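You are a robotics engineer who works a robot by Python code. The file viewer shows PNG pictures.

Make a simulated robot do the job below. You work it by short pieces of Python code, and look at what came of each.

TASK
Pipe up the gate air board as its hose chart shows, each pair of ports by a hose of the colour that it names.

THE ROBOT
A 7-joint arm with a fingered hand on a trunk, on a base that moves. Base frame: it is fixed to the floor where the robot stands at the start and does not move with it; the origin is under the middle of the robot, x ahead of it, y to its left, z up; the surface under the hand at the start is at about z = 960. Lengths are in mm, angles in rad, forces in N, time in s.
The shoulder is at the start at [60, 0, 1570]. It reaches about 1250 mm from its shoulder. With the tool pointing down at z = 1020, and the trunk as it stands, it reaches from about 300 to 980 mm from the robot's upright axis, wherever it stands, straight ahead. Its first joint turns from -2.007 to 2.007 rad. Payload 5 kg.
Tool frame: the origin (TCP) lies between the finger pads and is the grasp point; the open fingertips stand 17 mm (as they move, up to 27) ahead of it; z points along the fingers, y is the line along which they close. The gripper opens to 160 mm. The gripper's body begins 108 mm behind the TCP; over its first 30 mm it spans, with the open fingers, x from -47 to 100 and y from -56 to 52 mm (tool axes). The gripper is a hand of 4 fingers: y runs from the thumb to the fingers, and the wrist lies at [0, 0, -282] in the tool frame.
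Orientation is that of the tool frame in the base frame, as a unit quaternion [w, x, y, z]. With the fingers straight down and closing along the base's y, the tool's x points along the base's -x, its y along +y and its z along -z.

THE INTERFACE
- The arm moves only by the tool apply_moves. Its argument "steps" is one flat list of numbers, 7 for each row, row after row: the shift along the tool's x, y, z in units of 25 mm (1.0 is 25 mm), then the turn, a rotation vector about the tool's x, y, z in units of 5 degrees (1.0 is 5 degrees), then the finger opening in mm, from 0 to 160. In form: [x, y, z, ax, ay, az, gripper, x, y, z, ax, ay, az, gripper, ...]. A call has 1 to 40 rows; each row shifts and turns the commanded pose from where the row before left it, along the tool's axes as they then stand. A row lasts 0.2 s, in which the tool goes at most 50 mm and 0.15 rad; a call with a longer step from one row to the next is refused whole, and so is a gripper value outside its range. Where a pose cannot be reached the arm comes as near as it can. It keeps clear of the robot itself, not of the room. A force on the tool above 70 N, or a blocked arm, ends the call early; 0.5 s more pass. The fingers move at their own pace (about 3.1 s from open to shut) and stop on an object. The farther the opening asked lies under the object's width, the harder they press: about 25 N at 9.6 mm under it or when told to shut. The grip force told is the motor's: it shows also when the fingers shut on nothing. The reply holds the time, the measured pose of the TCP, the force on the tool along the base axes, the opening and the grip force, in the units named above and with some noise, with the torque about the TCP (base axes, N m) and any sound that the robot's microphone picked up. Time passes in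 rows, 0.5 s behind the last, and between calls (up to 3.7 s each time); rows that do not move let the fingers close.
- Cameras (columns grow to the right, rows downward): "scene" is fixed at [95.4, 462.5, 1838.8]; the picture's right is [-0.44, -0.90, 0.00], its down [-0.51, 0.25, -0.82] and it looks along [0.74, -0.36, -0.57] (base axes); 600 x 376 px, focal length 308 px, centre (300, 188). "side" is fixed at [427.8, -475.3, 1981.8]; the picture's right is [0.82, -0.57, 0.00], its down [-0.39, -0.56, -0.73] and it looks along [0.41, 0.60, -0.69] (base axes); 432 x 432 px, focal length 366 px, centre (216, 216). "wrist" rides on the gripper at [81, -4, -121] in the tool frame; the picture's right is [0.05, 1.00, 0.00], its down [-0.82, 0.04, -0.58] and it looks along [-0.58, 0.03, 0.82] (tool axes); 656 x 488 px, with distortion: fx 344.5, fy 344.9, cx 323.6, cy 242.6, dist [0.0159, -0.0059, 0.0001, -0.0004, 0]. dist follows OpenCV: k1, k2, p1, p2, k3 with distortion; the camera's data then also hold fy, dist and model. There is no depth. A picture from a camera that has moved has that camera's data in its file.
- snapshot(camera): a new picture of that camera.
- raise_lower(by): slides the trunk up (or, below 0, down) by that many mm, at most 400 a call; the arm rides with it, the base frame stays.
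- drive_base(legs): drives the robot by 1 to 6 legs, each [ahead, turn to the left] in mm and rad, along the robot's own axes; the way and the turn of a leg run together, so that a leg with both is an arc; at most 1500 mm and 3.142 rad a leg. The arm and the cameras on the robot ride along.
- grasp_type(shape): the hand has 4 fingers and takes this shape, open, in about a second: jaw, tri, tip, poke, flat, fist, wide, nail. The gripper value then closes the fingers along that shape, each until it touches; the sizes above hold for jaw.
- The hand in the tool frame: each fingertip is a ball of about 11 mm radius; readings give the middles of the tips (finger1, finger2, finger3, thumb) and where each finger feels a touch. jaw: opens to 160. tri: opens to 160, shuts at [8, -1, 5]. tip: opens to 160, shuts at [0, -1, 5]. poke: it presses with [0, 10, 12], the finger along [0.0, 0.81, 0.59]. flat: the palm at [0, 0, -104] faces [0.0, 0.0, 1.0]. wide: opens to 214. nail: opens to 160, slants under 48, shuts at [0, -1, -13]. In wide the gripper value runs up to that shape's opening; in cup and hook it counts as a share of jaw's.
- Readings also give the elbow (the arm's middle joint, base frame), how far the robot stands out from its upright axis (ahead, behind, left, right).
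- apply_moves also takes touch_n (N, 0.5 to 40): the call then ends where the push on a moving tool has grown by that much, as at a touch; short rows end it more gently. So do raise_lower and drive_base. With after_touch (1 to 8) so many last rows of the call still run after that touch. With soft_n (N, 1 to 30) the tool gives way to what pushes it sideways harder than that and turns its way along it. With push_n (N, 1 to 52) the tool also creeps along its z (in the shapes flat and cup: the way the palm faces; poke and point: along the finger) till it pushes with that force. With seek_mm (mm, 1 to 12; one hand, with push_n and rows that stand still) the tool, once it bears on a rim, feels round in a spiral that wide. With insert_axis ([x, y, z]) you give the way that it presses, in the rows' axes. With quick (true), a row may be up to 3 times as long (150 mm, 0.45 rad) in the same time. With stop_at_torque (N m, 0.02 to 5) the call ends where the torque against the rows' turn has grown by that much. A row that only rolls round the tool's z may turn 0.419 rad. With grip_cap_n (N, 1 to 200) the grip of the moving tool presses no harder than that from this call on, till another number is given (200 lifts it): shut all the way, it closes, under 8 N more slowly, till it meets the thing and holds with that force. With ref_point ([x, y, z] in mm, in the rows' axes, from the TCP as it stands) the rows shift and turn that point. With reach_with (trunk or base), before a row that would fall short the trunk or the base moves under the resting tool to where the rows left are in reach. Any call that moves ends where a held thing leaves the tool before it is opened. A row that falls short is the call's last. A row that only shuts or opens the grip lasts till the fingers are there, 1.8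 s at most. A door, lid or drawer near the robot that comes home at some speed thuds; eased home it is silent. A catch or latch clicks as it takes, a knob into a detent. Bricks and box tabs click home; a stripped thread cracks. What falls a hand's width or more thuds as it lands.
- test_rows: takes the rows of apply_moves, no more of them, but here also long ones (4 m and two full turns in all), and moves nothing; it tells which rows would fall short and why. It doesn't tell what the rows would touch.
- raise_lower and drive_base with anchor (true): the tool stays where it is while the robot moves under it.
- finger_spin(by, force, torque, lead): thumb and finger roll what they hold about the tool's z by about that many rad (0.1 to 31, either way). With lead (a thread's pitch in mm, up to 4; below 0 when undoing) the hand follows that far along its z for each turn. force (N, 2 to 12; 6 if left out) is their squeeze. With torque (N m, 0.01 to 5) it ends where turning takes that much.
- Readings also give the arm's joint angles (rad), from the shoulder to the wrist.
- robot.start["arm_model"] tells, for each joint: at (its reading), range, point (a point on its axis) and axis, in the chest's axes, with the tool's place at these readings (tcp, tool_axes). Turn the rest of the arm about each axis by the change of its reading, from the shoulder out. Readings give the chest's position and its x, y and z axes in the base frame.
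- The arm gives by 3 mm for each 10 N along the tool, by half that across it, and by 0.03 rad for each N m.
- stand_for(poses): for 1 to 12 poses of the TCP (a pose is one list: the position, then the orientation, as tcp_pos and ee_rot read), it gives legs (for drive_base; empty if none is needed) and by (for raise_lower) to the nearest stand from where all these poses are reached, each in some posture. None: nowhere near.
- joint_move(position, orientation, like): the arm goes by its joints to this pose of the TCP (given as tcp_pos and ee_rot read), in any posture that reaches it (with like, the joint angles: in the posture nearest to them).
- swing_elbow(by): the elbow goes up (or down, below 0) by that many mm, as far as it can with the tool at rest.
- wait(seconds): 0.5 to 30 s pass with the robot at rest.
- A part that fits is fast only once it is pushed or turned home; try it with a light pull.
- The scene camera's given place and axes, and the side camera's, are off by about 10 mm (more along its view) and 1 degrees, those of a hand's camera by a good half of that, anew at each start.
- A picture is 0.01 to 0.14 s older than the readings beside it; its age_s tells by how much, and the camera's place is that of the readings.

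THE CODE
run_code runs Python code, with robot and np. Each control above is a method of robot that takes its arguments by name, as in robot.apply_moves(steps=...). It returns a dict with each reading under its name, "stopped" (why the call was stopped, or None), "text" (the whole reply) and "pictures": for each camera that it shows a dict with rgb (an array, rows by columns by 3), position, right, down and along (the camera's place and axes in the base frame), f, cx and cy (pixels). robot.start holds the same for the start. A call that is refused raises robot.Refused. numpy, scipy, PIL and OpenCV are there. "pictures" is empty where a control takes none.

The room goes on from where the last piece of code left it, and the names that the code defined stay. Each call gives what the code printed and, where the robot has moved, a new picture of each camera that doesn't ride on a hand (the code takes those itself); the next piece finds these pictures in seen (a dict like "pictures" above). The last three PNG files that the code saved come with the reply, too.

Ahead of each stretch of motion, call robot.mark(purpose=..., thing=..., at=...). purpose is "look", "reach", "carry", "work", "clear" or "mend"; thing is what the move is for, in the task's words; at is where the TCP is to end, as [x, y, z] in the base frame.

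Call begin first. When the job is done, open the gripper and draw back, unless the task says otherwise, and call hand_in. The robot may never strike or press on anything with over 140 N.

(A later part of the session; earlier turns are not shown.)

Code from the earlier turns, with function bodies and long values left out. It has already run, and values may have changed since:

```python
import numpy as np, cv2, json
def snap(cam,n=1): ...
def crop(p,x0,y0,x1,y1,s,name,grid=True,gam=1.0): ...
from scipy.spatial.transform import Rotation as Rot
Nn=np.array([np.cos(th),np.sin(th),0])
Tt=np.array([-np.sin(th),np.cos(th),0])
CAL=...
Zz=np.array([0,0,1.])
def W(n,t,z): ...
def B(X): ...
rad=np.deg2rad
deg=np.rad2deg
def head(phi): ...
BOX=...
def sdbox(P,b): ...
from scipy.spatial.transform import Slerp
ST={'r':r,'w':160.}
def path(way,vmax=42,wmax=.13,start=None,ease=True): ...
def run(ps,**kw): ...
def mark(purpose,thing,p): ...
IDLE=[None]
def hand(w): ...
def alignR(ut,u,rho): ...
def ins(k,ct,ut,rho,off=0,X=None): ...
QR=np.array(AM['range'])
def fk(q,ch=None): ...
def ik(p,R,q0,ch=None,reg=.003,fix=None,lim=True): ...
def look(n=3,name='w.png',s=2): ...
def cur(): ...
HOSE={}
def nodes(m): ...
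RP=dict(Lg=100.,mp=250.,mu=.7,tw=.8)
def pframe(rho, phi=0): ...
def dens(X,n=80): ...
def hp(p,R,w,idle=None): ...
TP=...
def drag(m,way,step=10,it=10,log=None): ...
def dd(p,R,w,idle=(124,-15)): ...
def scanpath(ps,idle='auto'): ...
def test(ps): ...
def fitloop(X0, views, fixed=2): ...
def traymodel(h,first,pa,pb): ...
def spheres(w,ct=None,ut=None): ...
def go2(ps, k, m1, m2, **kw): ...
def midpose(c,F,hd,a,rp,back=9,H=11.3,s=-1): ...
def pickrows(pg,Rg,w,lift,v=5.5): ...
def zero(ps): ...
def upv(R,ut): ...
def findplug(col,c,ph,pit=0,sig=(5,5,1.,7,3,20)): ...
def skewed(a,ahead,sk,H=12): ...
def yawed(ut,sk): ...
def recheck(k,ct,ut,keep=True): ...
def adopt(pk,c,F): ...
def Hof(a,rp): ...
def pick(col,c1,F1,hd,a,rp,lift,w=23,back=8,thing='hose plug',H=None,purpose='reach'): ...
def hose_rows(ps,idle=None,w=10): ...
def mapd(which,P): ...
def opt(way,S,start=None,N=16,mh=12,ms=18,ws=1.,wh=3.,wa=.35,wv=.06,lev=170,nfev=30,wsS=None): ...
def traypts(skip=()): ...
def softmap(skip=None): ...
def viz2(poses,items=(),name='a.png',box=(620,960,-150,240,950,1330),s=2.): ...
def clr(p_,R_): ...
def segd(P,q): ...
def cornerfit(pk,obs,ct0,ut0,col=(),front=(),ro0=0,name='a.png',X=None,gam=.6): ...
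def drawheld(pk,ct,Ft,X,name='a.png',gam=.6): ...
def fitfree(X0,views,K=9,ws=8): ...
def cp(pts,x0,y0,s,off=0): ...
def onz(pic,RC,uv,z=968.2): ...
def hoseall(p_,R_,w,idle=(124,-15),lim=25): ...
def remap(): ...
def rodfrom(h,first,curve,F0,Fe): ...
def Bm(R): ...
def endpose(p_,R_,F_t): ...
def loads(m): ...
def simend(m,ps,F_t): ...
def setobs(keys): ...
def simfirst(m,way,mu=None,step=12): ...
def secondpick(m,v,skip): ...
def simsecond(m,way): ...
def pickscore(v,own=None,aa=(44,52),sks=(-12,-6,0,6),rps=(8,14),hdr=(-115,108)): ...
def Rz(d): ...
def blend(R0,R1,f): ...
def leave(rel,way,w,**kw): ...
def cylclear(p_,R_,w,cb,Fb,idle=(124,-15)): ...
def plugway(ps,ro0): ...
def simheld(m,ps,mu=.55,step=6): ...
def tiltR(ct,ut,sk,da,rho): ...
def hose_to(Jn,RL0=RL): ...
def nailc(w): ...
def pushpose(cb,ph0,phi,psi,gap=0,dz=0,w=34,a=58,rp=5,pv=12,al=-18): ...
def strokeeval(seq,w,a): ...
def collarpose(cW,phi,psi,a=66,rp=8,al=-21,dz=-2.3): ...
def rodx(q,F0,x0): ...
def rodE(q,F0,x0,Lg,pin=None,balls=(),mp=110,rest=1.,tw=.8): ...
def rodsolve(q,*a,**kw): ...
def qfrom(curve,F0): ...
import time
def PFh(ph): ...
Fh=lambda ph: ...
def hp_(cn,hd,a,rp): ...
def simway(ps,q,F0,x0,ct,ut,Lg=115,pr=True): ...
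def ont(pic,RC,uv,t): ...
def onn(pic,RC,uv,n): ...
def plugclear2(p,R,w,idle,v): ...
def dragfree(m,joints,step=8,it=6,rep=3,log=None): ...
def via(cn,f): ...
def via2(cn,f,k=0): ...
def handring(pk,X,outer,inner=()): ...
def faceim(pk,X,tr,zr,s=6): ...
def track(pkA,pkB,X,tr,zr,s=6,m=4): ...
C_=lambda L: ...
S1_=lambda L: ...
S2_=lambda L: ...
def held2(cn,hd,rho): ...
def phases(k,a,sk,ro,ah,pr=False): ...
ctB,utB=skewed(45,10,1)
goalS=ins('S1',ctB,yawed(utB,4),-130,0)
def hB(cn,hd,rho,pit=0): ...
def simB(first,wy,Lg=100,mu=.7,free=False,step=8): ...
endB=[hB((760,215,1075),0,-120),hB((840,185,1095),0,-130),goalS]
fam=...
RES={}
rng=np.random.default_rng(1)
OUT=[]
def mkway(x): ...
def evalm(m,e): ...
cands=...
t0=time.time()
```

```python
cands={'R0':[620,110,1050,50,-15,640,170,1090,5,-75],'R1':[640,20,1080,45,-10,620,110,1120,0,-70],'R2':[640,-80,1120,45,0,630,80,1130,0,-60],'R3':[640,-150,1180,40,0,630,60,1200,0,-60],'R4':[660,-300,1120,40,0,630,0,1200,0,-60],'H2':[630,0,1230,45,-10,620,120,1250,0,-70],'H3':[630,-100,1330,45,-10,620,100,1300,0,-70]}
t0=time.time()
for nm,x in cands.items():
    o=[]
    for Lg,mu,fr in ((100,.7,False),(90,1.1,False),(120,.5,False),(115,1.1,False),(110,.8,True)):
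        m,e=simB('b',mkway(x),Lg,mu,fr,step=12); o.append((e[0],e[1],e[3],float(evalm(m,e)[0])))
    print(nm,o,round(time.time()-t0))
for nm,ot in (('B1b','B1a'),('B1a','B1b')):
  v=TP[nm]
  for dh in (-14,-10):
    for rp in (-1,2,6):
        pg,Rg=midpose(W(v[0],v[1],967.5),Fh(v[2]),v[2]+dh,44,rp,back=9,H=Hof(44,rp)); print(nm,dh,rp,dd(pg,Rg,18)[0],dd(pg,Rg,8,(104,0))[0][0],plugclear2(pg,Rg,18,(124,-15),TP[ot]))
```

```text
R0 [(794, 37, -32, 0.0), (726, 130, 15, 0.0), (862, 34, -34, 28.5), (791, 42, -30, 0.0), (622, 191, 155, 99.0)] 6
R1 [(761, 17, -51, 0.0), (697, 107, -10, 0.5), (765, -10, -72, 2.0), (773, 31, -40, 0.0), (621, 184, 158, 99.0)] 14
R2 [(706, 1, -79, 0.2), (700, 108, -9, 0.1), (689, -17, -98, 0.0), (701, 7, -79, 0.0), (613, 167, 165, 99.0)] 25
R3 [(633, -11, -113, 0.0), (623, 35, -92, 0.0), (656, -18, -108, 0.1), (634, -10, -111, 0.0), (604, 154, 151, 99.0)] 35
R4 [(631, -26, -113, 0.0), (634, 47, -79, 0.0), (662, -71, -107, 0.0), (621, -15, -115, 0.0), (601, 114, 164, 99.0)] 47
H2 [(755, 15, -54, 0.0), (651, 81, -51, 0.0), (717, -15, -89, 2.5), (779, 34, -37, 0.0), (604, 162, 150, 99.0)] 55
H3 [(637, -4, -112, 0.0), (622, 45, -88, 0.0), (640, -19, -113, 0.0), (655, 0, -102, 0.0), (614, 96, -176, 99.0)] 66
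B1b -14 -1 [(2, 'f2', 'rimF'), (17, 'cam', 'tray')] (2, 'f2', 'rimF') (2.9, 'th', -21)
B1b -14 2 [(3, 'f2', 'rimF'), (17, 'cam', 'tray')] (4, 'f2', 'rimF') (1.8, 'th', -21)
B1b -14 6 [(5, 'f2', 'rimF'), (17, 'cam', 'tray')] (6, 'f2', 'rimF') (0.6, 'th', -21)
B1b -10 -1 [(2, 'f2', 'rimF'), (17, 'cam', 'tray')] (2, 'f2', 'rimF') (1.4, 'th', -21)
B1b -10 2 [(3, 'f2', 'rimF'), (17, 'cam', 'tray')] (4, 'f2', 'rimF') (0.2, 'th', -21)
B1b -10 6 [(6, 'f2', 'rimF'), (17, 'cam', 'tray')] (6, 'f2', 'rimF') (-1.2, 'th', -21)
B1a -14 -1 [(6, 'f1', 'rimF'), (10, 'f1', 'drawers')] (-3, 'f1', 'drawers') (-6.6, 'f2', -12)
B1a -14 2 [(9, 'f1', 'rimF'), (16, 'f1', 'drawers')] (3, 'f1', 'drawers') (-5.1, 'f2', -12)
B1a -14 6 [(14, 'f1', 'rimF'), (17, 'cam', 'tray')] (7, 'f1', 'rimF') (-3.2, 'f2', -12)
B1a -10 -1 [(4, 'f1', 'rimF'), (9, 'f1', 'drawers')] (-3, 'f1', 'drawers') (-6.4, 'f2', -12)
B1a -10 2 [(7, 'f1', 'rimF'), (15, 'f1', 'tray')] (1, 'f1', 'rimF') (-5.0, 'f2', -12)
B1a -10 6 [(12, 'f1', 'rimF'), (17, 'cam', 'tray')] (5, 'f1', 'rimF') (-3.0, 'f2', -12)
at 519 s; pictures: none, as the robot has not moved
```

```python
cB=W(589,143,967.5); pgB,RgB=midpose(cB,Fh(90),77,44,2,back=9,H=Hof(44,2)); preB=pgB+Zz*18-head(77)*7
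p,R=cur(); up_=upv(R,R.T@Nn)
r1=(p-Nn*4,R,12); r2=(p-Nn*15+up_*8,R,15); r3=(p-Nn*36+up_*16,R,18)
sl=Slerp([0,1],Rot.from_matrix([R,RgB]))
vias=[(W(750,90,1280),sl(.2).as_matrix()),(W(630,115,1110),sl(.7).as_matrix()),(preB,RgB)]
way=opt(vias,spheres(18),start=r3[:2],ms=26,N=12,ws=1.2,wa=.7,wv=.16,nfev=8)
ps=leave([r1,r2],[r3]+way,18,vmax=42,wmax=.14)
hose_rows(ps,(124,-15),18); sp=scanpath(ps[3:]); print(sp)
if test(ps) and sp[0][0]>8:
    r=go2(ps,4,('clear','yellow hose plug in UP VALVE OUT'),('reach','blue hose plug',pgB))
    c1,F1,ph1=findplug('B',W(589,143,967.6),90,sig=(5,5,.7,7,2,15)); print(B(c1).round(1),ph1)
```

```text
opt 2845 -> 1774 it 6
[ 893.  101. 1322.] hd 51 pit 26 {'UX': (7, 'th')} (0, 'nails', 'plugUO')
[ 882.   94. 1326.] hd 51 pit 26 {'UX': (5, 'nails')} (7, 'nails', 'plugUO')
[ 866.   89. 1329.] hd 51 pit 26 {'UX': (11, 'nails')} (23, 'nails', 'plugUO')
[ 845.   84. 1315.] hd 50 pit 28 {'UX': (20, 'nails')} (43, 'nails', 'plugUO')
[ 822.   81. 1293.] hd 50 pit 29 {} (68, 'nails', 'plugUO')
[ 800.   80. 1268.] hd 51 pit 31 {} (96, 'nails', 'plugDO')
[ 777.   82. 1240.] hd 52 pit 32 {} (99, 'f2', 'tray')
[ 754.   86. 1212.] hd 54 pit 34 {} (99, 'f2', 'tray')
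[ 731.   91. 1182.] hd 57 pit 35 {} (99, 'f2', 'tray')
[ 708.   97. 1151.] hd 60 pit 37 {} (99, 'f2', 'tray')
[ 685.  105. 1120.] hd 63 pit 38 {} (99, 'f2', 'tray')
[ 662.  112. 1088.] hd 67 pit 39 {} (99, 'f2', 'tray')
[ 639.  120. 1056.] hd 70 pit 41 {} (87, 'f1', 'rimF')
[ 615.  128. 1024.] hd 74 pit 42 {} (61, 'cam', 'rimF')
[596. 133. 999.] hd 77 pit 43 {} (35, 'f2', 'rimF')
[587. 136. 986.] hd 79 pit 44 {} (19, 'f2', 'rimF')
[(19, 'f2', 'rimF', 12), (20, 'nails', 'UX', 0), (35, 'cam', 'tray', 12), (43, 'nails', 'plugUO', 0), (61, 'nails', 'SD', 8), (70, 'th', 'DY', 4)]
16 rows [(-2, 'nails', 'plugUO', 0), (4, 'th', 'UX', 0), (19, 'f2', 'rimF', 15), (26, 'nails', 'UP', 0), (35, 'cam', 'tray', 15), (61, 'nails', 'SD', 11)] 
  every row is in reach
fingertips at the last pose, as now bent (base frame): [[418.0, 245.0, 980.0], [529.0, 268.0, 996.0], [419.0, 286.0, 1023.0], [557.0, 267.0, 997.0]]
t 520.1 stop None ntz [ 848.9   84.9 1314.6] F [-0.2  0.  -0.5] M [-0.02, 0.01, 0.0] w 17.2 gf 0.0 q [0.763, 1.1, 1.323, 1.868, -0.414, 0.182, -1.234]
    fingertips: [[29.7, 123.6, -14.1], [-0.3, 19.9, -11.7], [-30.6, 123.9, -14.0], [0.2, -22.0, -12.8]] | joints allow a turn about the tool's z of: [5.76, -2.443]
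t 522.9 stop None ntz [586.5 134.5 988.8] F [ 0.5  1.  -0.1] M [-0.03, 0.06, -0.01] w 17.2 gf 0.1 q [0.759, 1.421, 1.031, 2.168, -1.218, 0.284, -2.189]
    fingertips: [[29.7, 123.6, -14.1], [-0.3, 19.9, -11.7], [-30.6, 123.9, -14.0], [0.2, -22.0, -12.8]] | joints allow a turn about the tool's z of: [6.283, -0.873]
plug [588.4 143.8 966. ] phi,pitch,roll [88.8  0.3  0.2] score 0.61 n 142 med 0.17 sd [0.  0.4 0.1 0.1 0.2 0.3]
fine plug [588.8 145.8 965.6] phi,pitch,roll [88.9  0.4 -0.5] n 160 med 0.13 sd [0.  0.4 0.1 0.1 0.1 0.3]
[588.8 145.8 965.6] 88.87087226665838
at 523 s; pictures: scene, side, w.png, a.png
```

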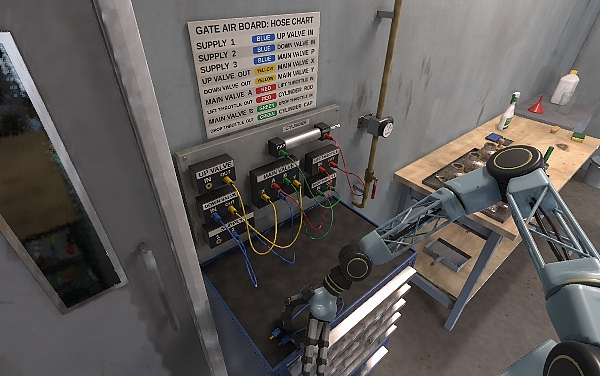

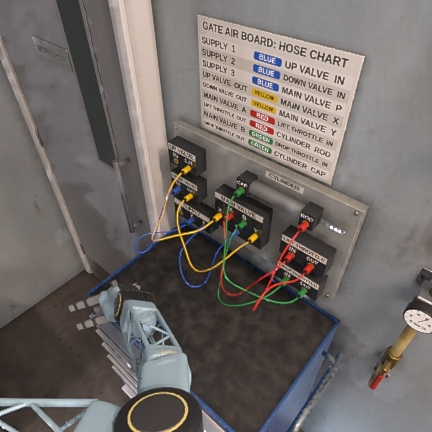

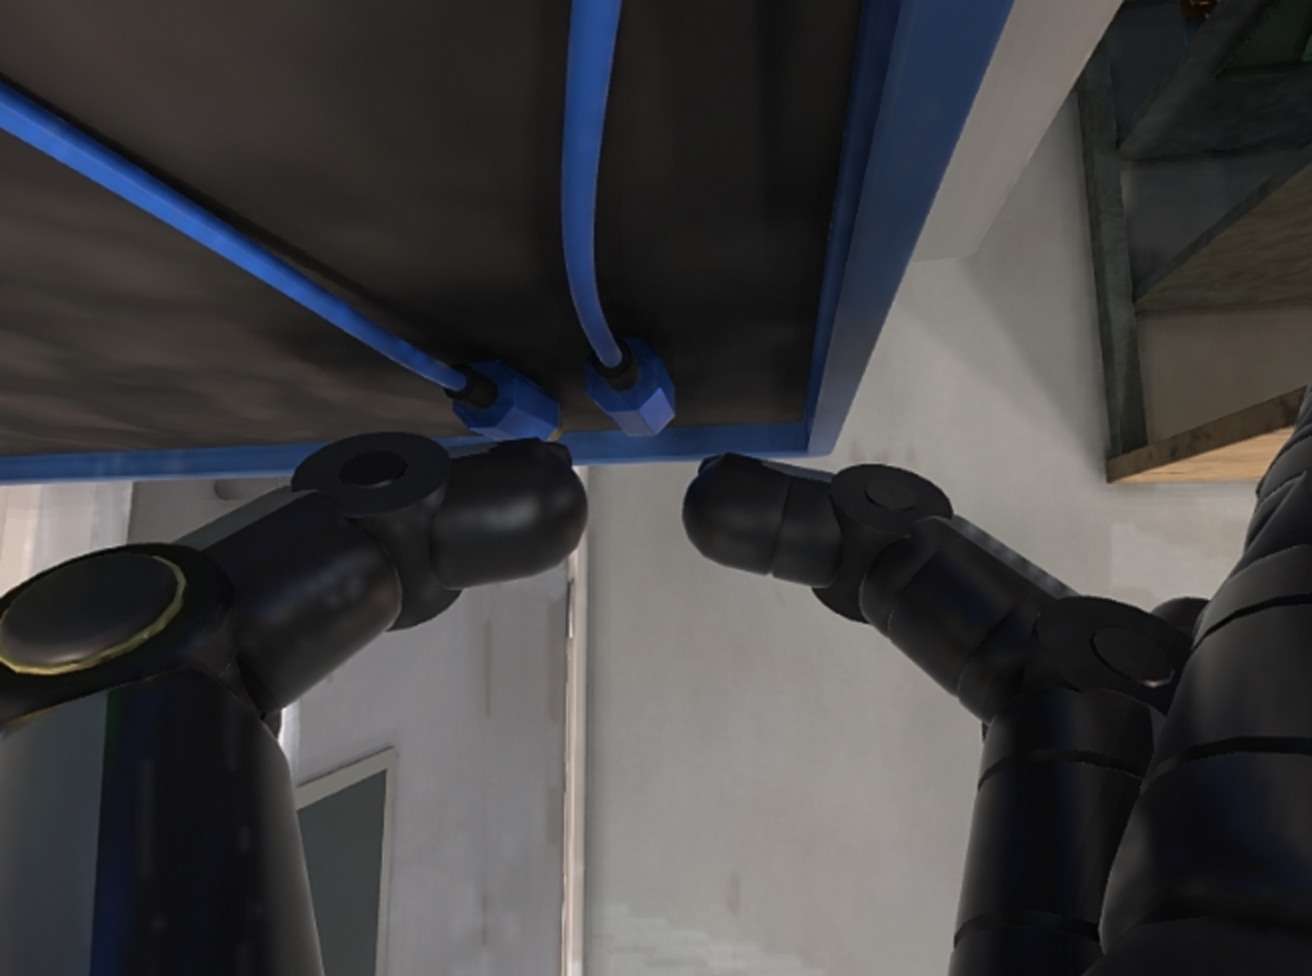

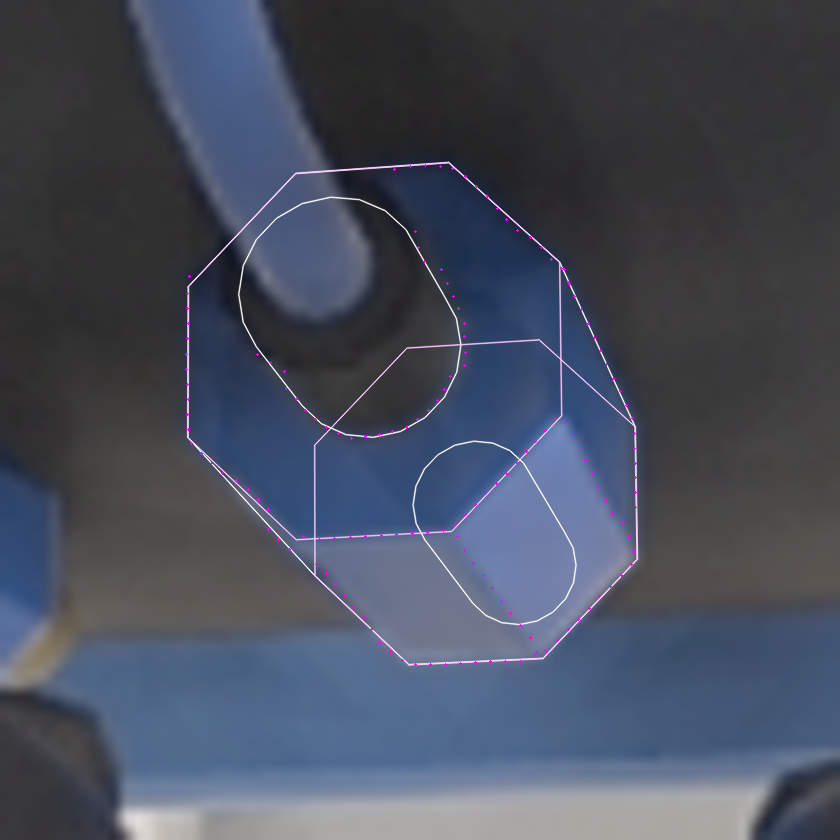

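```python
c1=c1-Tt*1.0+Zz*.3
pg,Rg=midpose(c1,F1,76,44,2,back=9,H=Hof(44,2)); pr_=pickrows(pg,Rg,18,Zz*16); print(plugclear2(pg,Rg,18,(124,-15),TP['B1a']))
if test(pr_): ct,ut=pick('B',c1,F1,76,44,2,Zz*16,w=18,back=9,thing='blue hose plug')
```

```text
(-0.1, 'th', -21)
11 rows [(2, 'f2', 'rimF', 5), (3, 'f1', 'drawers', 7), (16, 'cam', 'tray', 4), (101, 'th', 'SD', 10), (134, 'th', 'SP', 0)] 
  every row is in reach
fingertips at the last pose, as now bent (base frame): [[414.0, 251.0, 977.0], [519.0, 273.0, 993.0], [415.0, 292.0, 1020.0], [560.0, 272.0, 992.0]]
[(2, 'f2', 'rimF', 5), (3, 'f1', 'drawers', 7), (16, 'cam', 'tray', 4), (101, 'th', 'SD', 10), (134, 'th', 'SP', 0)]
t 526.2 stop None ntz [587.7 143.5 983.7] F [-0.9  0.6 -0.3] M [0.02, 0.03, -0.01] w 6.2 gf 7.2 q [0.71, 1.386, 0.993, 2.166, -1.239, 0.229, -2.122]
    fingertips: [[30.0, 106.5, 0.0], [0.5, 14.0, -10.4], [-29.9, 103.0, 2.0], [0.2, -16.8, -12.9]] | touch: [-, [3.4, 7.2, -3.2], -, [4.5, -9.3, -2.5]] | joints allow a turn about the tool's z of: [6.283, -1.047]
(78, 0.16, 2, -11, array([0.7, 0.5, 2.3]), np.float64(46.2), np.float64(5.1))
(62, 0.13, -4, 11, array([ 1.3, -0.7,  3.3]), np.float64(41.1), np.float64(-0.7))
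(63, 0.14, -4, 0, array([ 1.3, -0.8,  3.4]), np.float64(41.1), np.float64(-1.1))
(60, 0.14, 2, 0, array([1.7, 0.4, 5.3]), np.float64(34.8), np.float64(4.5))
fine plug [589.3 145.2 982.3] phi,pitch,roll [76.3  1.9  2.8] n 89 med 0.13 sd [0.1 0.3 0.1 0.3 0.1 0.6]
a 46.2 skew 0.2 ahead 9.1 below 10.3
at 526 s; pictures: scene, side, w.png, a.png
```

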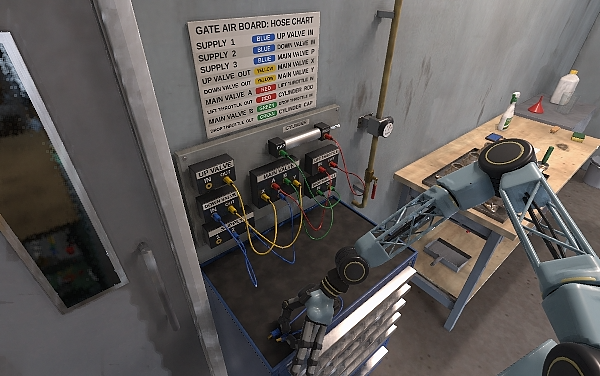

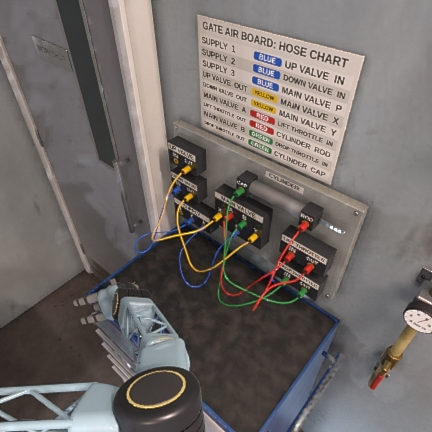

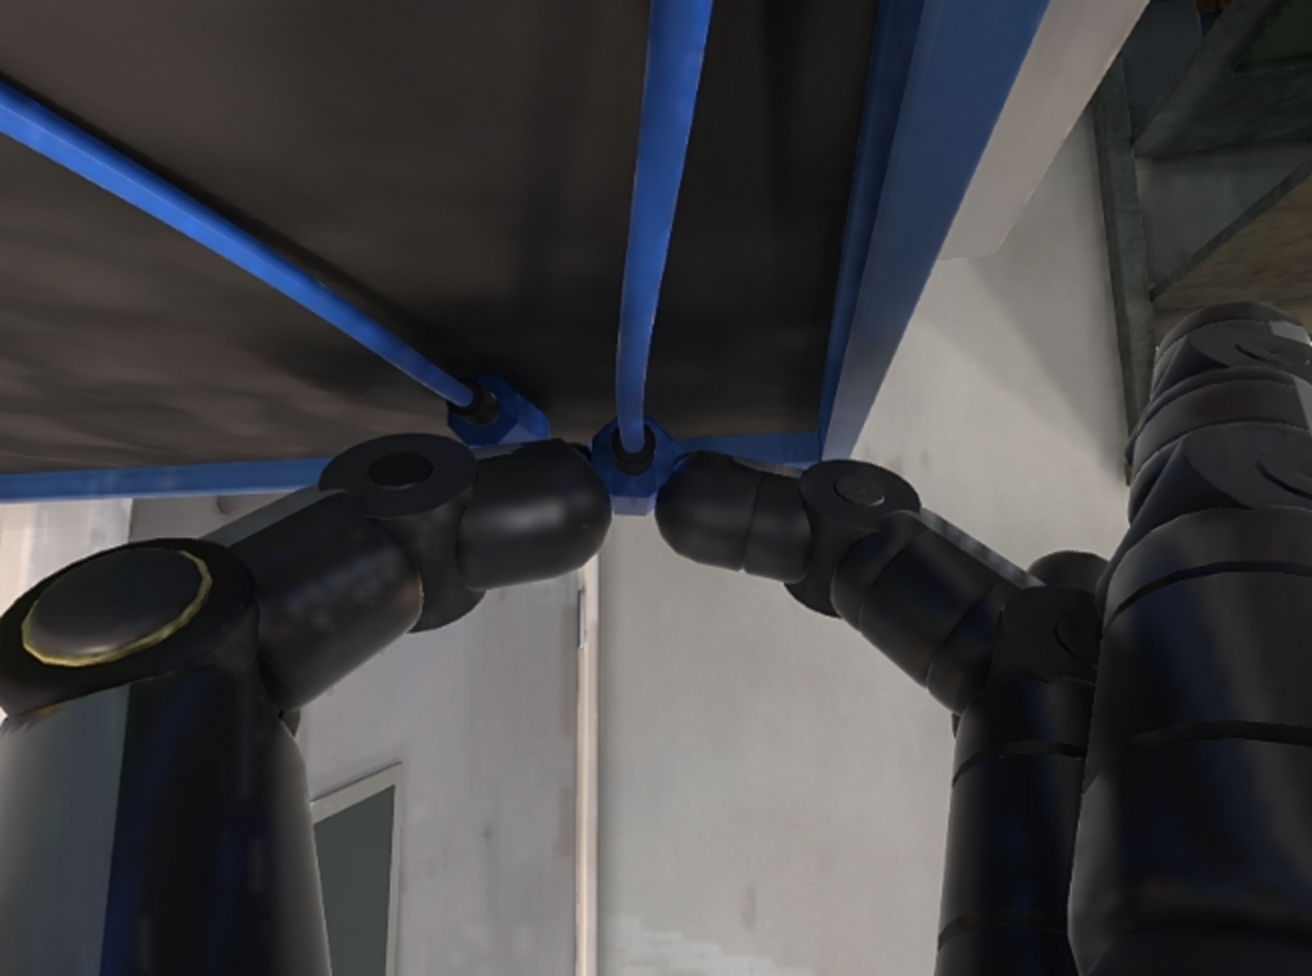

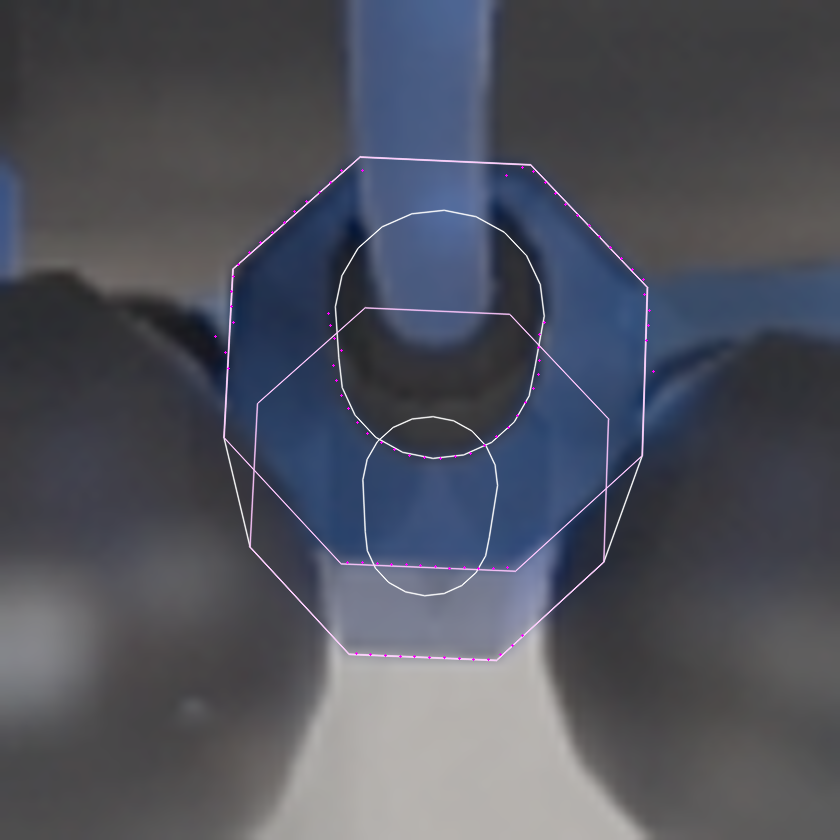

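```python
sc=snap('scene',6); sd=snap('side',6); pc=sc; pd_=sd
crop(sd,120,150,260,300,7,'sd.png'); crop(sc,190,165,310,295,8,'sc.png')
TPa=TP.pop('B1b'); TP['B1b']=TPa
for ro in (-124,-127,-130,-133): 
    for sk in (3,5): print(ro,sk,phases('S1',46,sk,ro,9))
```

```text
-124 3 (3.8, 'f3', 'tray')
-124 5 (3.4, 'f3', 'tray')
-127 3 (4.0, 'th', 'frame')
-127 5 (5.3, 'f3', 'tray')
-130 3 (2.8, 'th', 'frame')
-130 5 (5.7, 'th', 'frame')
-133 3 (1.9, 'th', 'frame')
-133 5 (4.0, 'body', 'rimL')
at 526 s; pictures: sd.png, sc.png
```

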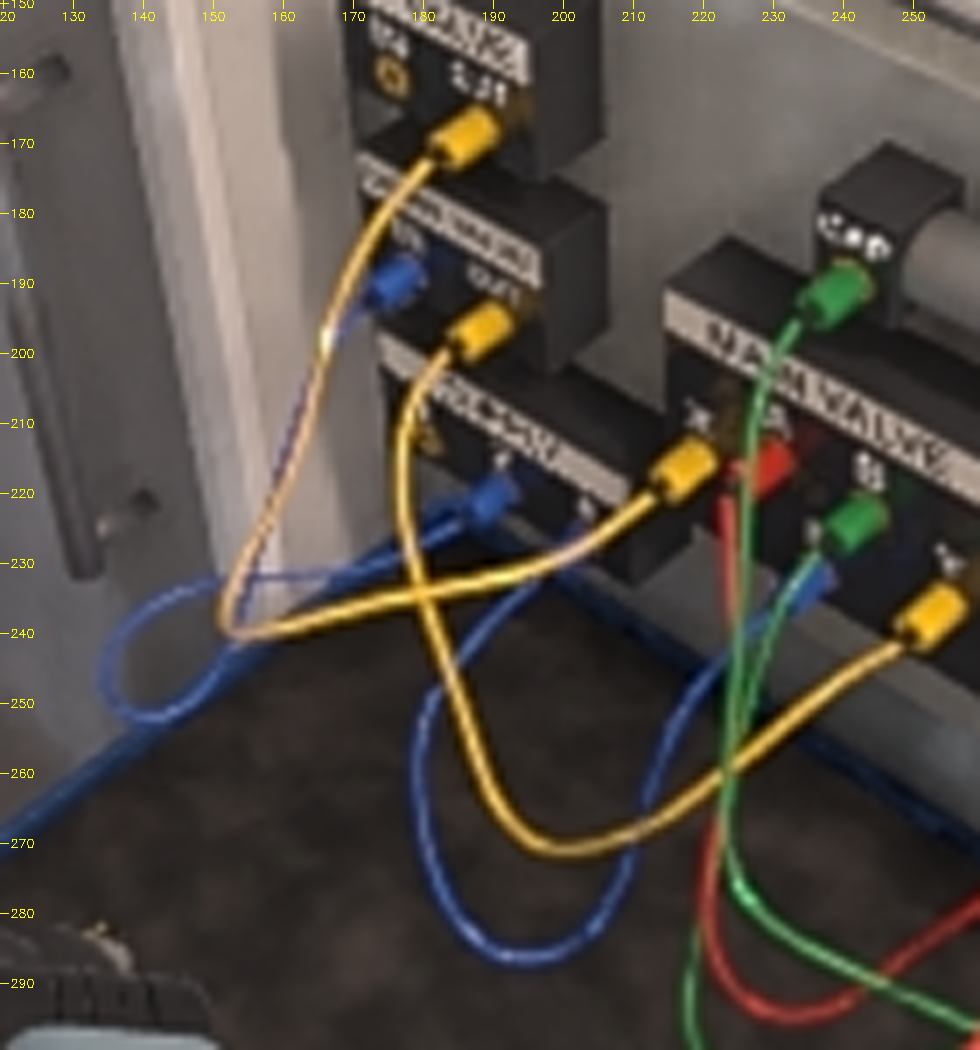

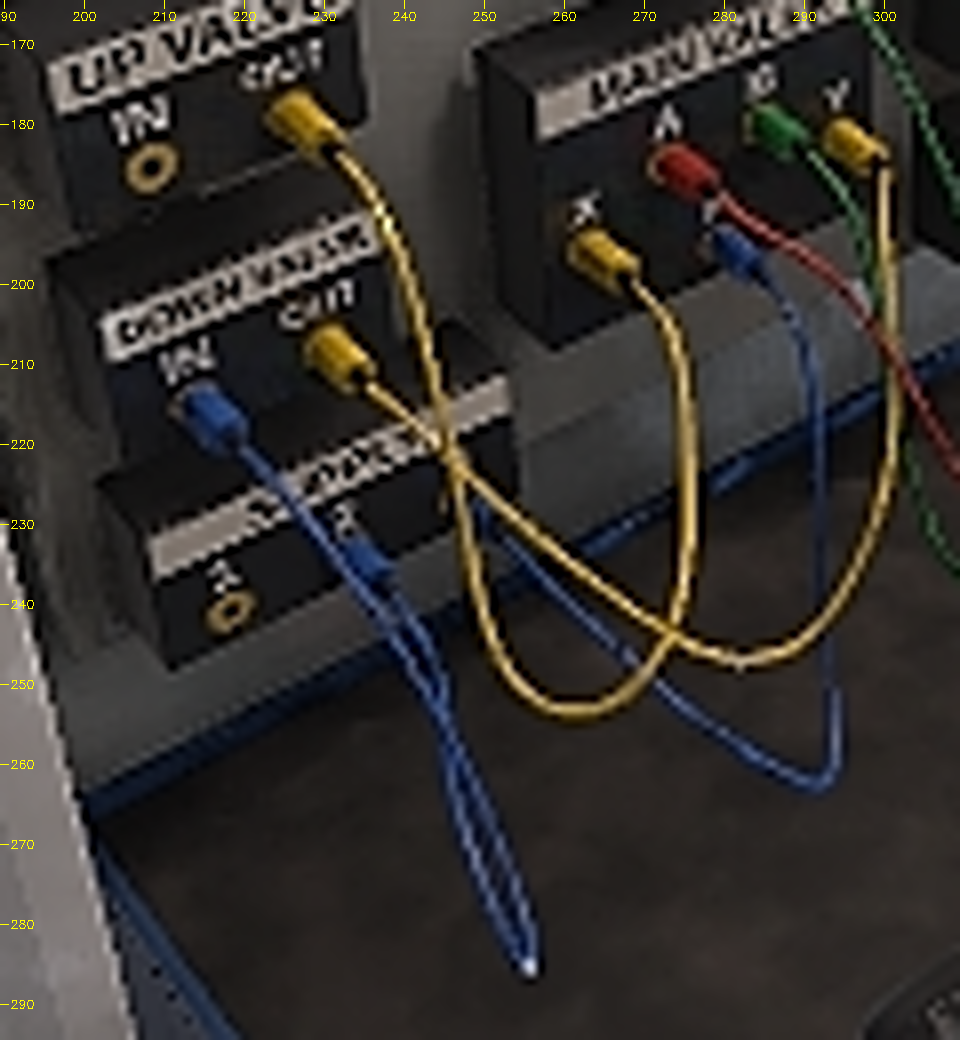

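```python
S1_=lambda L:cp(L,190,165,8,0); S2_=lambda L:cp(L,120,150,7,0)
HOSE['UX']=fitloop(HOSE['UX'],[(sc,CAL['scene'],S1_([(655,298),(680,350),(691,440),(689,540),(675,630),(640,688),(580,713),(530,700),(495,655),(475,570),(455,460),(425,335),(395,240),(360,175)])),(sd,CAL['side'],S2_([(635,510),(570,555),(500,577),(420,597),(330,618),(255,634),(227,620),(238,580),(280,490),(318,370),(355,265),(405,190)]))])
HOSE['SD']=fitloop(HOSE['SD'],[(sc,CAL['scene'],S1_([(405,605),(435,660),(450,780),(470,860),(505,935),(530,970),(531,925),(505,855),(465,765),(425,690),(380,615),(320,535),(265,468)])),(sd,CAL['side'],S2_([(450,525),(380,555),(310,575),(240,578),(180,590),(130,620),(106,665),(120,705),(155,718),(195,698),(228,655),(285,450),(345,325)]))])
print(HOSE['UX'][::8].round(),HOSE['SD'][::6].round(),sep='\n')
TPk=dict(TP); TP.pop('B1b'); TP.pop('B1a'); softmap(None)
def held3(cn,hd,rho,pit=0,sk=None):
    u=head(hd)*np.cos(rad(pit))+Zz*np.sin(rad(pit)); R_=alignR(ut if sk is None else yawed(ut,sk),u,rho); return W(*cn)-R_@ct,R_
goal=ins('S1',ct,yawed(ut,4.5),-128,40); print(B(goal[0]).round(),dd(*goal,8,(95,4)))
S=spheres(10,ct,ut); IDLE[0]=(95,4); S=np.vstack(list(hand(8).values())+[np.array([np.r_[ct+ut*k,r_] for k,r_ in((-6,9),(6,9),(22,4))])]); IDLE[0]=None
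mid=held3((630,120,1125),0,-65)
way2=opt([held3((680,205,1100),0,-105),held3((770,205,1095),-5,-122),goal],S,start=mid,ms=16,mh=14,N=12,ws=1.2,wa=.7,wv=.1,nfev=10)
ps2=zero(path([(a_,b_,0) for a_,b_ in way2],start=mid,vmax=30,wmax=.12))
hose_rows(ps2,(95,4),8)
```

```text
rms px 0.41 length 464.0
rms px 0.19 length 505.0
[[ 893.  -26. 1204.]
 [ 830.   -9. 1195.]
 [ 783.   28. 1186.]
 [ 758.   50. 1172.]
 [ 755.   71. 1147.]
 [ 759.  104. 1148.]
 [ 785.  115. 1172.]
 [ 812.  106. 1213.]
 [ 828.  103. 1258.]
 [ 854.   98. 1301.]]
[[ 915.  102. 1104.]
 [ 885.  102. 1107.]
 [ 852.  108. 1109.]
 [ 820.  120. 1115.]
 [ 788.  138. 1123.]
 [ 754.  153. 1127.]
 [ 726.  158. 1111.]
 [ 718.  152. 1085.]
 [ 733.  139. 1072.]
 [ 760.  132. 1082.]
 [ 785.  132. 1115.]
 [ 815.  138. 1160.]
 [ 858.  147. 1199.]
 [ 901.  154. 1217.]]
[ 874.  158. 1103.] ([(13, 'body', 'rimL'), (22, 'body', 'tray')], [(10, 'cam', 'SD'), (65, 'f1', 'SP')])
opt 1750 -> 359 it 9
[ 636.  127. 1127.] hd -42 pit 16 {} (54, 'f1', 'tray')
[ 650.  135. 1129.] hd -40 pit 11 {} (56, 'f1', 'tray')
[ 666.  146. 1132.] hd -38 pit 6 {} (59, 'f1', 'tray')
[ 682.  156. 1133.] hd -36 pit 2 {} (62, 'f1', 'tray')
[ 699.  166. 1134.] hd -33 pit -3 {} (63, 'f3', 'rimL')
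[ 718.  176. 1134.] hd -32 pit -8 {'SD': (17, 'f2')} (59, 'f3', 'rimL')
[ 739.  182. 1133.] hd -30 pit -12 {'SD': (15, 'f2')} (56, 'f3', 'rimL')
[ 763.  185. 1129.] hd -31 pit -17 {'SD': (18, 'f1')} (53, 'f3', 'rimL')
[ 790.  182. 1124.] hd -32 pit -20 {'SD': (20, 'f1')} (49, 'f3', 'rimL')
[ 817.  176. 1118.] hd -34 pit -23 {} (41, 'body', 'rimL')
[ 843.  168. 1111.] hd -37 pit -25 {} (28, 'body', 'rimL')
[ 864.  162. 1105.] hd -39 pit -26 {'SD': (13, 'cam')} (18, 'body', 'rimL')
[ 874.  158. 1103.] hd -40 pit -26 {'SD': (10, 'cam')} (13, 'body', 'rimL')
at 526 s; pictures: none, as the robot has not moved
```

```python
TP.update(TPk)
def full(tt,zz):
    w1=[held3((600,110,1025),65,0),held3((630,tt,zz),35,-12),held3((618,(tt+120)/2-10,zz+25),12,-40),mid]
    return zero(path([(a_,b_,0) for a_,b_ in w1+way2],vmax=38,wmax=.135))
def simps(ps_,Lg,mu):
    RP.update(Lg=Lg,mu=mu); m=traymodel('B1','b',TP['B1b'],TP['B1a']); p0,R0=cur(); m=drag(m,[(B(p0+R0@ct),pframe(0,76))],step=4); Frel=Bm(R0).T@m['R'][0]; log=[]
    for p_,R_,_ in ps_: m=drag(m,[(B(p_+R_@ct),Bm(R_)@Frel)],step=10,it=8); log.append(nodes(m))
    m=drag(m,[(B(p_+R_@ct)+[40,0,0],Bm(R_)@Frel)],step=10,it=8); RP.update(Lg=95,mu=.8); e=nodes(m)[-1]
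    return m,(round(e[0]),round(e[1]),round(e[2]),round(deg(np.arctan2(m['R'][-1][1,0],m['R'][-1][0,0])))),log
for tt,zz in ((40,1080),(-30,1100),(-90,1110)):
    psF=full(tt,zz); o=[]
    for Lg,mu in ((100,.7),(90,1.1),(120,.5),(115,1.1)):
        m,e,log=simps(psF,Lg,mu); o.append((e[0],e[1],e[3],float(evalm(m,e)[0])))
    print(tt,len(psF),o)
psF=full(-30,1100); test(psF)
m,e,log=simps(psF,105,.9); q=np.array(ST['r']['joint angles'])
for (p_,R_,_),Xn in zip(psF,log):
    q,er=ik(p_,R_,q); pts=fk(q)[2]; el=B(pts[3]); wr=B(p_-R_[:,2]*282); Fa=el+(wr-el)*np.linspace(0,1,12)[:,None]; cl=min((round(float(sdbox(Fa,b).min()-55)),k) for k,b in BOX.items())
    Xd=dens(Xn[1:],200)[14:]; P,r_,nm=hp(p_,R_,8,(95,4)); d=(np.linalg.norm(P[:,None]-Xd[None],axis=2)-r_[:,None]).min(1)-2
    print(B(p_).round(),q.round(1),'elbow',el.round(),cl,'own',round(d.min()),nm[d.argmin()],Xn[-1].round(),Xn[13].round())
```

```text
40 25 [(732, 13, -61, 0.0), (617, 145, 180, 99.0), (780, -8, -67, 1.8), (666, 8, -95, 1.0)]
-30 25 [(712, 8, -72, 0.0), (617, 144, -180, 99.0), (695, -17, -96, 0.0), (678, 8, -89, 0.5)]
-90 27 [(686, 5, -85, 0.2), (618, 141, -179, 99.0), (652, -17, -110, 0.1), (656, 7, -100, 0.2)]
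25 rows [(10, 'cam', 'SD', 24), (13, 'body', 'rimL', 24), (22, 'body', 'tray', 24), (30, 'f1', 'drawers', 0), (32, 'f2', 'rimF', 0), (65, 'f1', 'SP', 23)] 
  every row is in reach
fingertips at the last pose, as now bent (base frame): [[817.0, 283.0, 1025.0], [806.0, 358.0, 1087.0], [851.0, 330.0, 1009.0], [798.0, 375.0, 1112.0]]
[592. 134. 997.] [ 0.7  1.3  0.9  2.2 -1.2  0.1 -2. ] elbow [ 380. -378. 1490.] (172, 'rimF') own 31 th [622. 153. 968.] [601. -81. 961.]
[ 598.  115. 1021.] [ 0.6  1.1  0.8  2.3 -1.1 -0.1 -2. ] elbow [ 389. -324. 1583.] (200, 'rimF') own 35 th [622. 153. 968.] [603. -86. 960.]
[ 605.   84. 1041.] [ 0.5  0.9  0.7  2.3 -0.9 -0.3 -2.1] elbow [ 381. -282. 1644.] (225, 'rimF') own 36 th [622. 153. 968.] [606. -94. 959.]
[ 611.   52. 1058.] [ 0.5  0.8  0.6  2.4 -0.8 -0.4 -2.1] elbow [ 369. -254. 1682.] (246, 'rimF') own 36 f2 [623. 152. 968.] [ 608. -100.  959.]
[ 618.   19. 1076.] [ 0.4  0.8  0.5  2.4 -0.6 -0.5 -2.1] elbow [ 356. -231. 1710.] (265, 'rimF') own 36 f2 [623. 150. 968.] [ 609. -104.  958.]
[ 625.  -13. 1093.] [ 0.4  0.7  0.5  2.4 -0.5 -0.5 -2.2] elbow [ 344. -211. 1732.] (283, 'rimF') own 36 f2 [623. 148. 968.] [ 609. -105.  957.]
[ 628.  -23. 1105.] [ 0.3  0.6  0.4  2.5 -0.3 -0.6 -2.2] elbow [ 348. -170. 1748.] (295, 'rimF') own 36 f2 [622. 145. 968.] [ 607. -106.  957.]
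[ 625.   -9. 1110.] [ 0.1  0.6  0.3  2.5 -0.  -0.8 -2.3] elbow [ 363. -115. 1755.] (300, 'rimF') own 36 f2 [622. 144. 968.] [ 602. -102.  959.]
[ 622.    6. 1115.] [-0.   0.6  0.3  2.6  0.2 -0.9 -2.4] elbow [ 375.  -64. 1755.] (302, 'rimF') own 36 f2 [622. 144. 968.] [587. -95. 961.]
[ 620.   20. 1120.] [-0.2  0.6  0.3  2.6  0.5 -1.  -2.5] elbow [ 386.  -18. 1749.] (299, 'rimF') own 35 f2 [622. 144. 968.] [554. -79. 962.]
[ 617.   34. 1125.] [-0.3  0.7  0.3  2.5  0.7 -1.1 -2.6] elbow [ 396.   24. 1738.] (291, 'rimF') own 35 f2 [623. 144. 968.] [531. -60. 966.]
[ 620.   55. 1126.] [-0.4  0.7  0.3  2.5  1.  -1.2 -2.7] elbow [ 406.   66. 1722.] (276, 'rimF') own 34 f2 [624. 143. 968.] [496. -20. 969.]
[ 623.   79. 1126.] [-0.5  0.8  0.3  2.4  1.1 -1.3 -2.8] elbow [ 416.  105. 1701.] (256, 'rimF') own 33 f2 [626. 143. 968.] [472.  31. 975.]
[ 626.  103. 1126.] [-0.6  0.8  0.3  2.3  1.3 -1.4 -2.9] elbow [ 424.  141. 1676.] (235, 'rimF') own 33 f2 [628. 143. 968.] [459.  81. 982.]
[ 633.  124. 1126.] [-0.7  0.9  0.3  2.2  1.4 -1.5 -3. ] elbow [ 430.  172. 1650.] (217, 'rimF') own 32 f2 [631. 141. 968.] [459. 131. 987.]
[ 652.  136. 1129.] [-0.8  0.9  0.2  2.1  1.4 -1.5 -3. ] elbow [ 418.  215. 1634.] (197, 'rimF') own 31 f2 [634. 141. 968.] [474. 159. 997.]
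[ 671.  149. 1132.] [-1.1  1.  -0.2  2.1  1.4 -1.3 -3. ] elbow [ 345.  322. 1608.] (174, 'rimF') own 18 f1 [637. 138. 968.] [ 499.  197. 1003.]
[ 690.  161. 1134.] [-1.5  1.2 -0.6  2.1  1.6 -1.  -3. ] elbow [ 235.  430. 1521.] (149, 'rimF') own -5 f1 [641. 132. 968.] [553. 250. 999.]
[ 711.  173. 1135.] [-1.6  1.3 -0.7  2.   1.6 -1.  -3. ] elbow [ 209.  456. 1457.] (123, 'rimF') own -12 f1 [644. 124. 968.] [590. 265. 993.]
[ 735.  181. 1133.] [-1.6  1.5 -0.8  2.   1.6 -0.9 -3. ] elbow [ 193.  468. 1389.] (94, 'rimF') own 1 f1 [660. 108. 968.] [598. 212. 972.]
[ 763.  185. 1129.] [-1.6  1.6 -0.9  1.9  1.6 -0.9 -3. ] elbow [ 187.  468. 1322.] (69, 'rimF') own -2 f1 [671.  94. 968.] [624. 211. 969.]
[ 797.  181. 1122.] [-1.6  1.7 -1.   1.9  1.6 -0.8 -3. ] elbow [ 189.  457. 1259.] (54, 'rimL') own -2 f1 [680.  78. 968.] [652. 210. 966.]
[ 833.  172. 1114.] [-1.6  1.9 -1.1  1.9  1.6 -0.7 -3. ] elbow [ 195.  438. 1203.] (45, 'rimL') own 0 f1 [687.  60. 968.] [684. 208. 963.]
[ 860.  163. 1106.] [-1.6  2.  -1.2  1.8  1.6 -0.6 -3. ] elbow [ 199.  419. 1161.] (39, 'rimL') own 2 f1 [690.  45. 968.] [709. 207. 961.]
[ 874.  158. 1103.] [-1.6  2.  -1.3  1.8  1.6 -0.5 -3. ] elbow [ 201.  407. 1139.] (36, 'rimL') own 3 f1 [691.  37. 968.] [722. 207. 961.]
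at 526 s; pictures: scene, side
```

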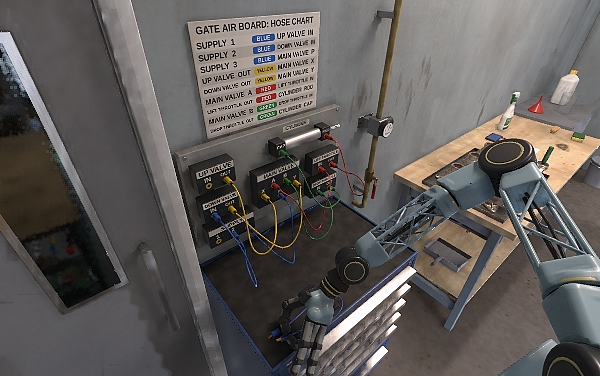

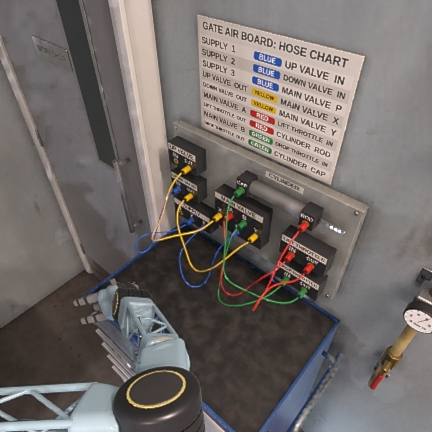

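```python
def full2(tt,zz,yaw=0):
    w1=[held3((605,115,1050),66,0),held3((635,tt,zz-50),35,-15),held3((635,(tt+150)/2-10,zz),5+yaw,-50),held3((650,160,zz-35),-3+yaw,-85)]
    w2=[(a_,b_) for a_,b_ in way2[5:]]
    return zero(path([(a_,b_,0) for a_,b_ in w1+w2],vmax=38,wmax=.135))
t0=time.time()
for tt,zz,yaw in ((60,1200,0),(60,1250,0),(0,1220,0),(0,1270,0),(0,1220,-20),(60,1220,-20)):
    psF=full2(tt,zz,yaw); o=[]
    for Lg,mu in ((100,.7),(90,1.1),(85,1.5),(120,.5),(115,1.1)):
        m,e,log=simps(psF,Lg,mu); A=np.vstack([L[3:] for L in log]); out=A[(A[:,0]<552)|(A[:,1]>214)]
        o.append((e[0],e[1],e[3],float(evalm(m,e)[0]),round(out[:,2].min()) if len(out) else None))
    print(tt,zz,yaw,len(psF),o,scanpath(psF)[:2],round(time.time()-t0))
```

```text
60 1200 0 26 [(706, 7, -75, 0.0, 959), (645, 92, -46, 0.0, 960), (645, 136, -7, 0.0, 963), (823, 8, -51, 2.3, 965), (668, 8, -94, 1.0, 958)] [(10, 'cam', 'SD', 25), (13, 'body', 'rimL', 25)] 11
60 1250 0 26 [(691, 6, -83, 0.2, 958), (640, 91, -50, 0.0, 960), (640, 130, -13, 0.0, 961), (830, 12, -48, 4.7, 968), (637, 159, 130, 99.0, 979)] [(5, 'f1', 'SD', 20), (13, 'body', 'rimL', 25)] 23
0 1220 0 26 [(695, 6, -81, 0.2, 958), (642, 91, -48, 0.0, 960), (642, 132, -11, 0.0, 961), (750, -13, -77, 2.9, 959), (651, 8, -102, 0.0, 958)] [(9, 'f1', 'SD', 20), (13, 'body', 'rimL', 25)] 35
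0 1270 0 27 [(665, 5, -96, 0.4, 958), (634, 88, -56, 0.0, 960), (637, 129, -16, 0.0, 961), (648, -17, -111, 0.0, 959), (642, 7, -106, 0.0, 958)] [(2, 'f1', 'SD', 21), (13, 'body', 'rimL', 26)] 47
0 1220 -20 30 [(691, 6, -83, 0.2, 958), (643, 90, -48, 0.0, 960), (642, 130, -13, 0.0, 961), (707, -16, -92, 0.9, 959), (644, 8, -105, 0.0, 957)] [(10, 'f1', 'SD', 23), (13, 'body', 'rimL', 29)] 57
60 1220 -20 30 [(704, 7, -76, 0.0, 959), (645, 91, -46, 0.0, 960), (642, 131, -12, 0.0, 961), (753, -13, -76, 2.8, 959), (667, 8, -94, 1.0, 958)] [(10, 'f1', 'SD', 23), (13, 'body', 'rimL', 29)] 68
at 526 s; pictures: none, as the robot has not moved
```

```python
mid=held3((650,165,1178),-6,-88)
way2=opt([held3((700,200,1140),-3,-110),held3((775,200,1112),-3,-122),goal],S,start=mid,ms=18,mh=14,N=10,ws=1.2,wa=.7,wv=.1,nfev=10)
w1=[held3((605,115,1050),66,0),held3((635,35,1165),35,-15),held3((635,82,1215),0,-50),mid]
ps1=zero(path([(a_,b_,0) for a_,b_ in w1],vmax=38,wmax=.135)); ps2=zero(path([(a_,b_,0) for a_,b_ in way2],start=mid,vmax=30,wmax=.12))
hose_rows(ps2,(95,4),8)
if test(ps1+ps2):
    mark('carry','blue hose plug to SUPPLY 1',goal[0]); r=run(ps1,grip_cap_n=17); print(B(np.array(r['elbow'])).round())
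    pk=look(4); sc=snap('scene',4); sd=snap('side',4); crop(sc,180,180,380,376,5,'sc.png'); crop(sd,60,180,260,400,4.5,'sd.png')
```

```text
opt 873 -> 396 it 9
[ 659.  170. 1172.] hd -52 pit -1 {} (99, 'f2', 'tray')
[ 678.  175. 1162.] hd -50 pit -4 {} (85, 'f3', 'rimL')
[ 702.  180. 1148.] hd -49 pit -8 {} (71, 'f3', 'rimL')
[ 728.  183. 1135.] hd -47 pit -12 {'SD': (18, 'f2')} (59, 'f3', 'rimL')
[ 756.  183. 1124.] hd -45 pit -15 {'SD': (16, 'f1')} (49, 'f3', 'rimL')
[ 784.  180. 1116.] hd -44 pit -19 {'SD': (20, 'f1')} (41, 'f3', 'rimL')
[ 812.  174. 1111.] hd -42 pit -22 {} (37, 'f3', 'rimL')
[ 840.  167. 1107.] hd -41 pit -24 {} (26, 'body', 'rimL')
[ 863.  161. 1104.] hd -40 pit -26 {'SD': (16, 'cam')} (17, 'body', 'rimL')
[ 874.  158. 1103.] hd -40 pit -26 {'SD': (10, 'cam')} (13, 'body', 'rimL')
30 rows [(10, 'cam', 'SD', 29), (13, 'body', 'rimL', 29), (22, 'body', 'tray', 29), (33, 'f1', 'drawers', 0), (34, 'f2', 'rimF', 0), (63, 'f1', 'SP', 27)] 
  every row is in reach
fingertips at the last pose, as now bent (base frame): [[818.0, 283.0, 1025.0], [806.0, 358.0, 1087.0], [851.0, 330.0, 1008.0], [798.0, 375.0, 1111.0]]
t 531.5 stop None ntz [ 649.4  167.3 1176.8] F [-0.8 -0.1  0.2] M [0.0, 0.01, 0.04] w 5.2 gf 8.0 q [-0.548, 1.077, 0.562, 1.944, -1.728, 2.016, -0.206]
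    fingertips: [[29.5, 103.0, 2.4], [0.5, 14.0, -10.4], [-30.4, 94.1, 5.3], [0.2, -16.8, -12.9]] | touch: [-, [4.3, 6.4, -2.9], -, [3.5, -7.9, -1.4]] | joints allow a turn about the tool's z of: [3.142, -2.793]
[ 489.  144. 1577.]
at 532 s; pictures: scene, side, w.png, sc.png, sd.png
```

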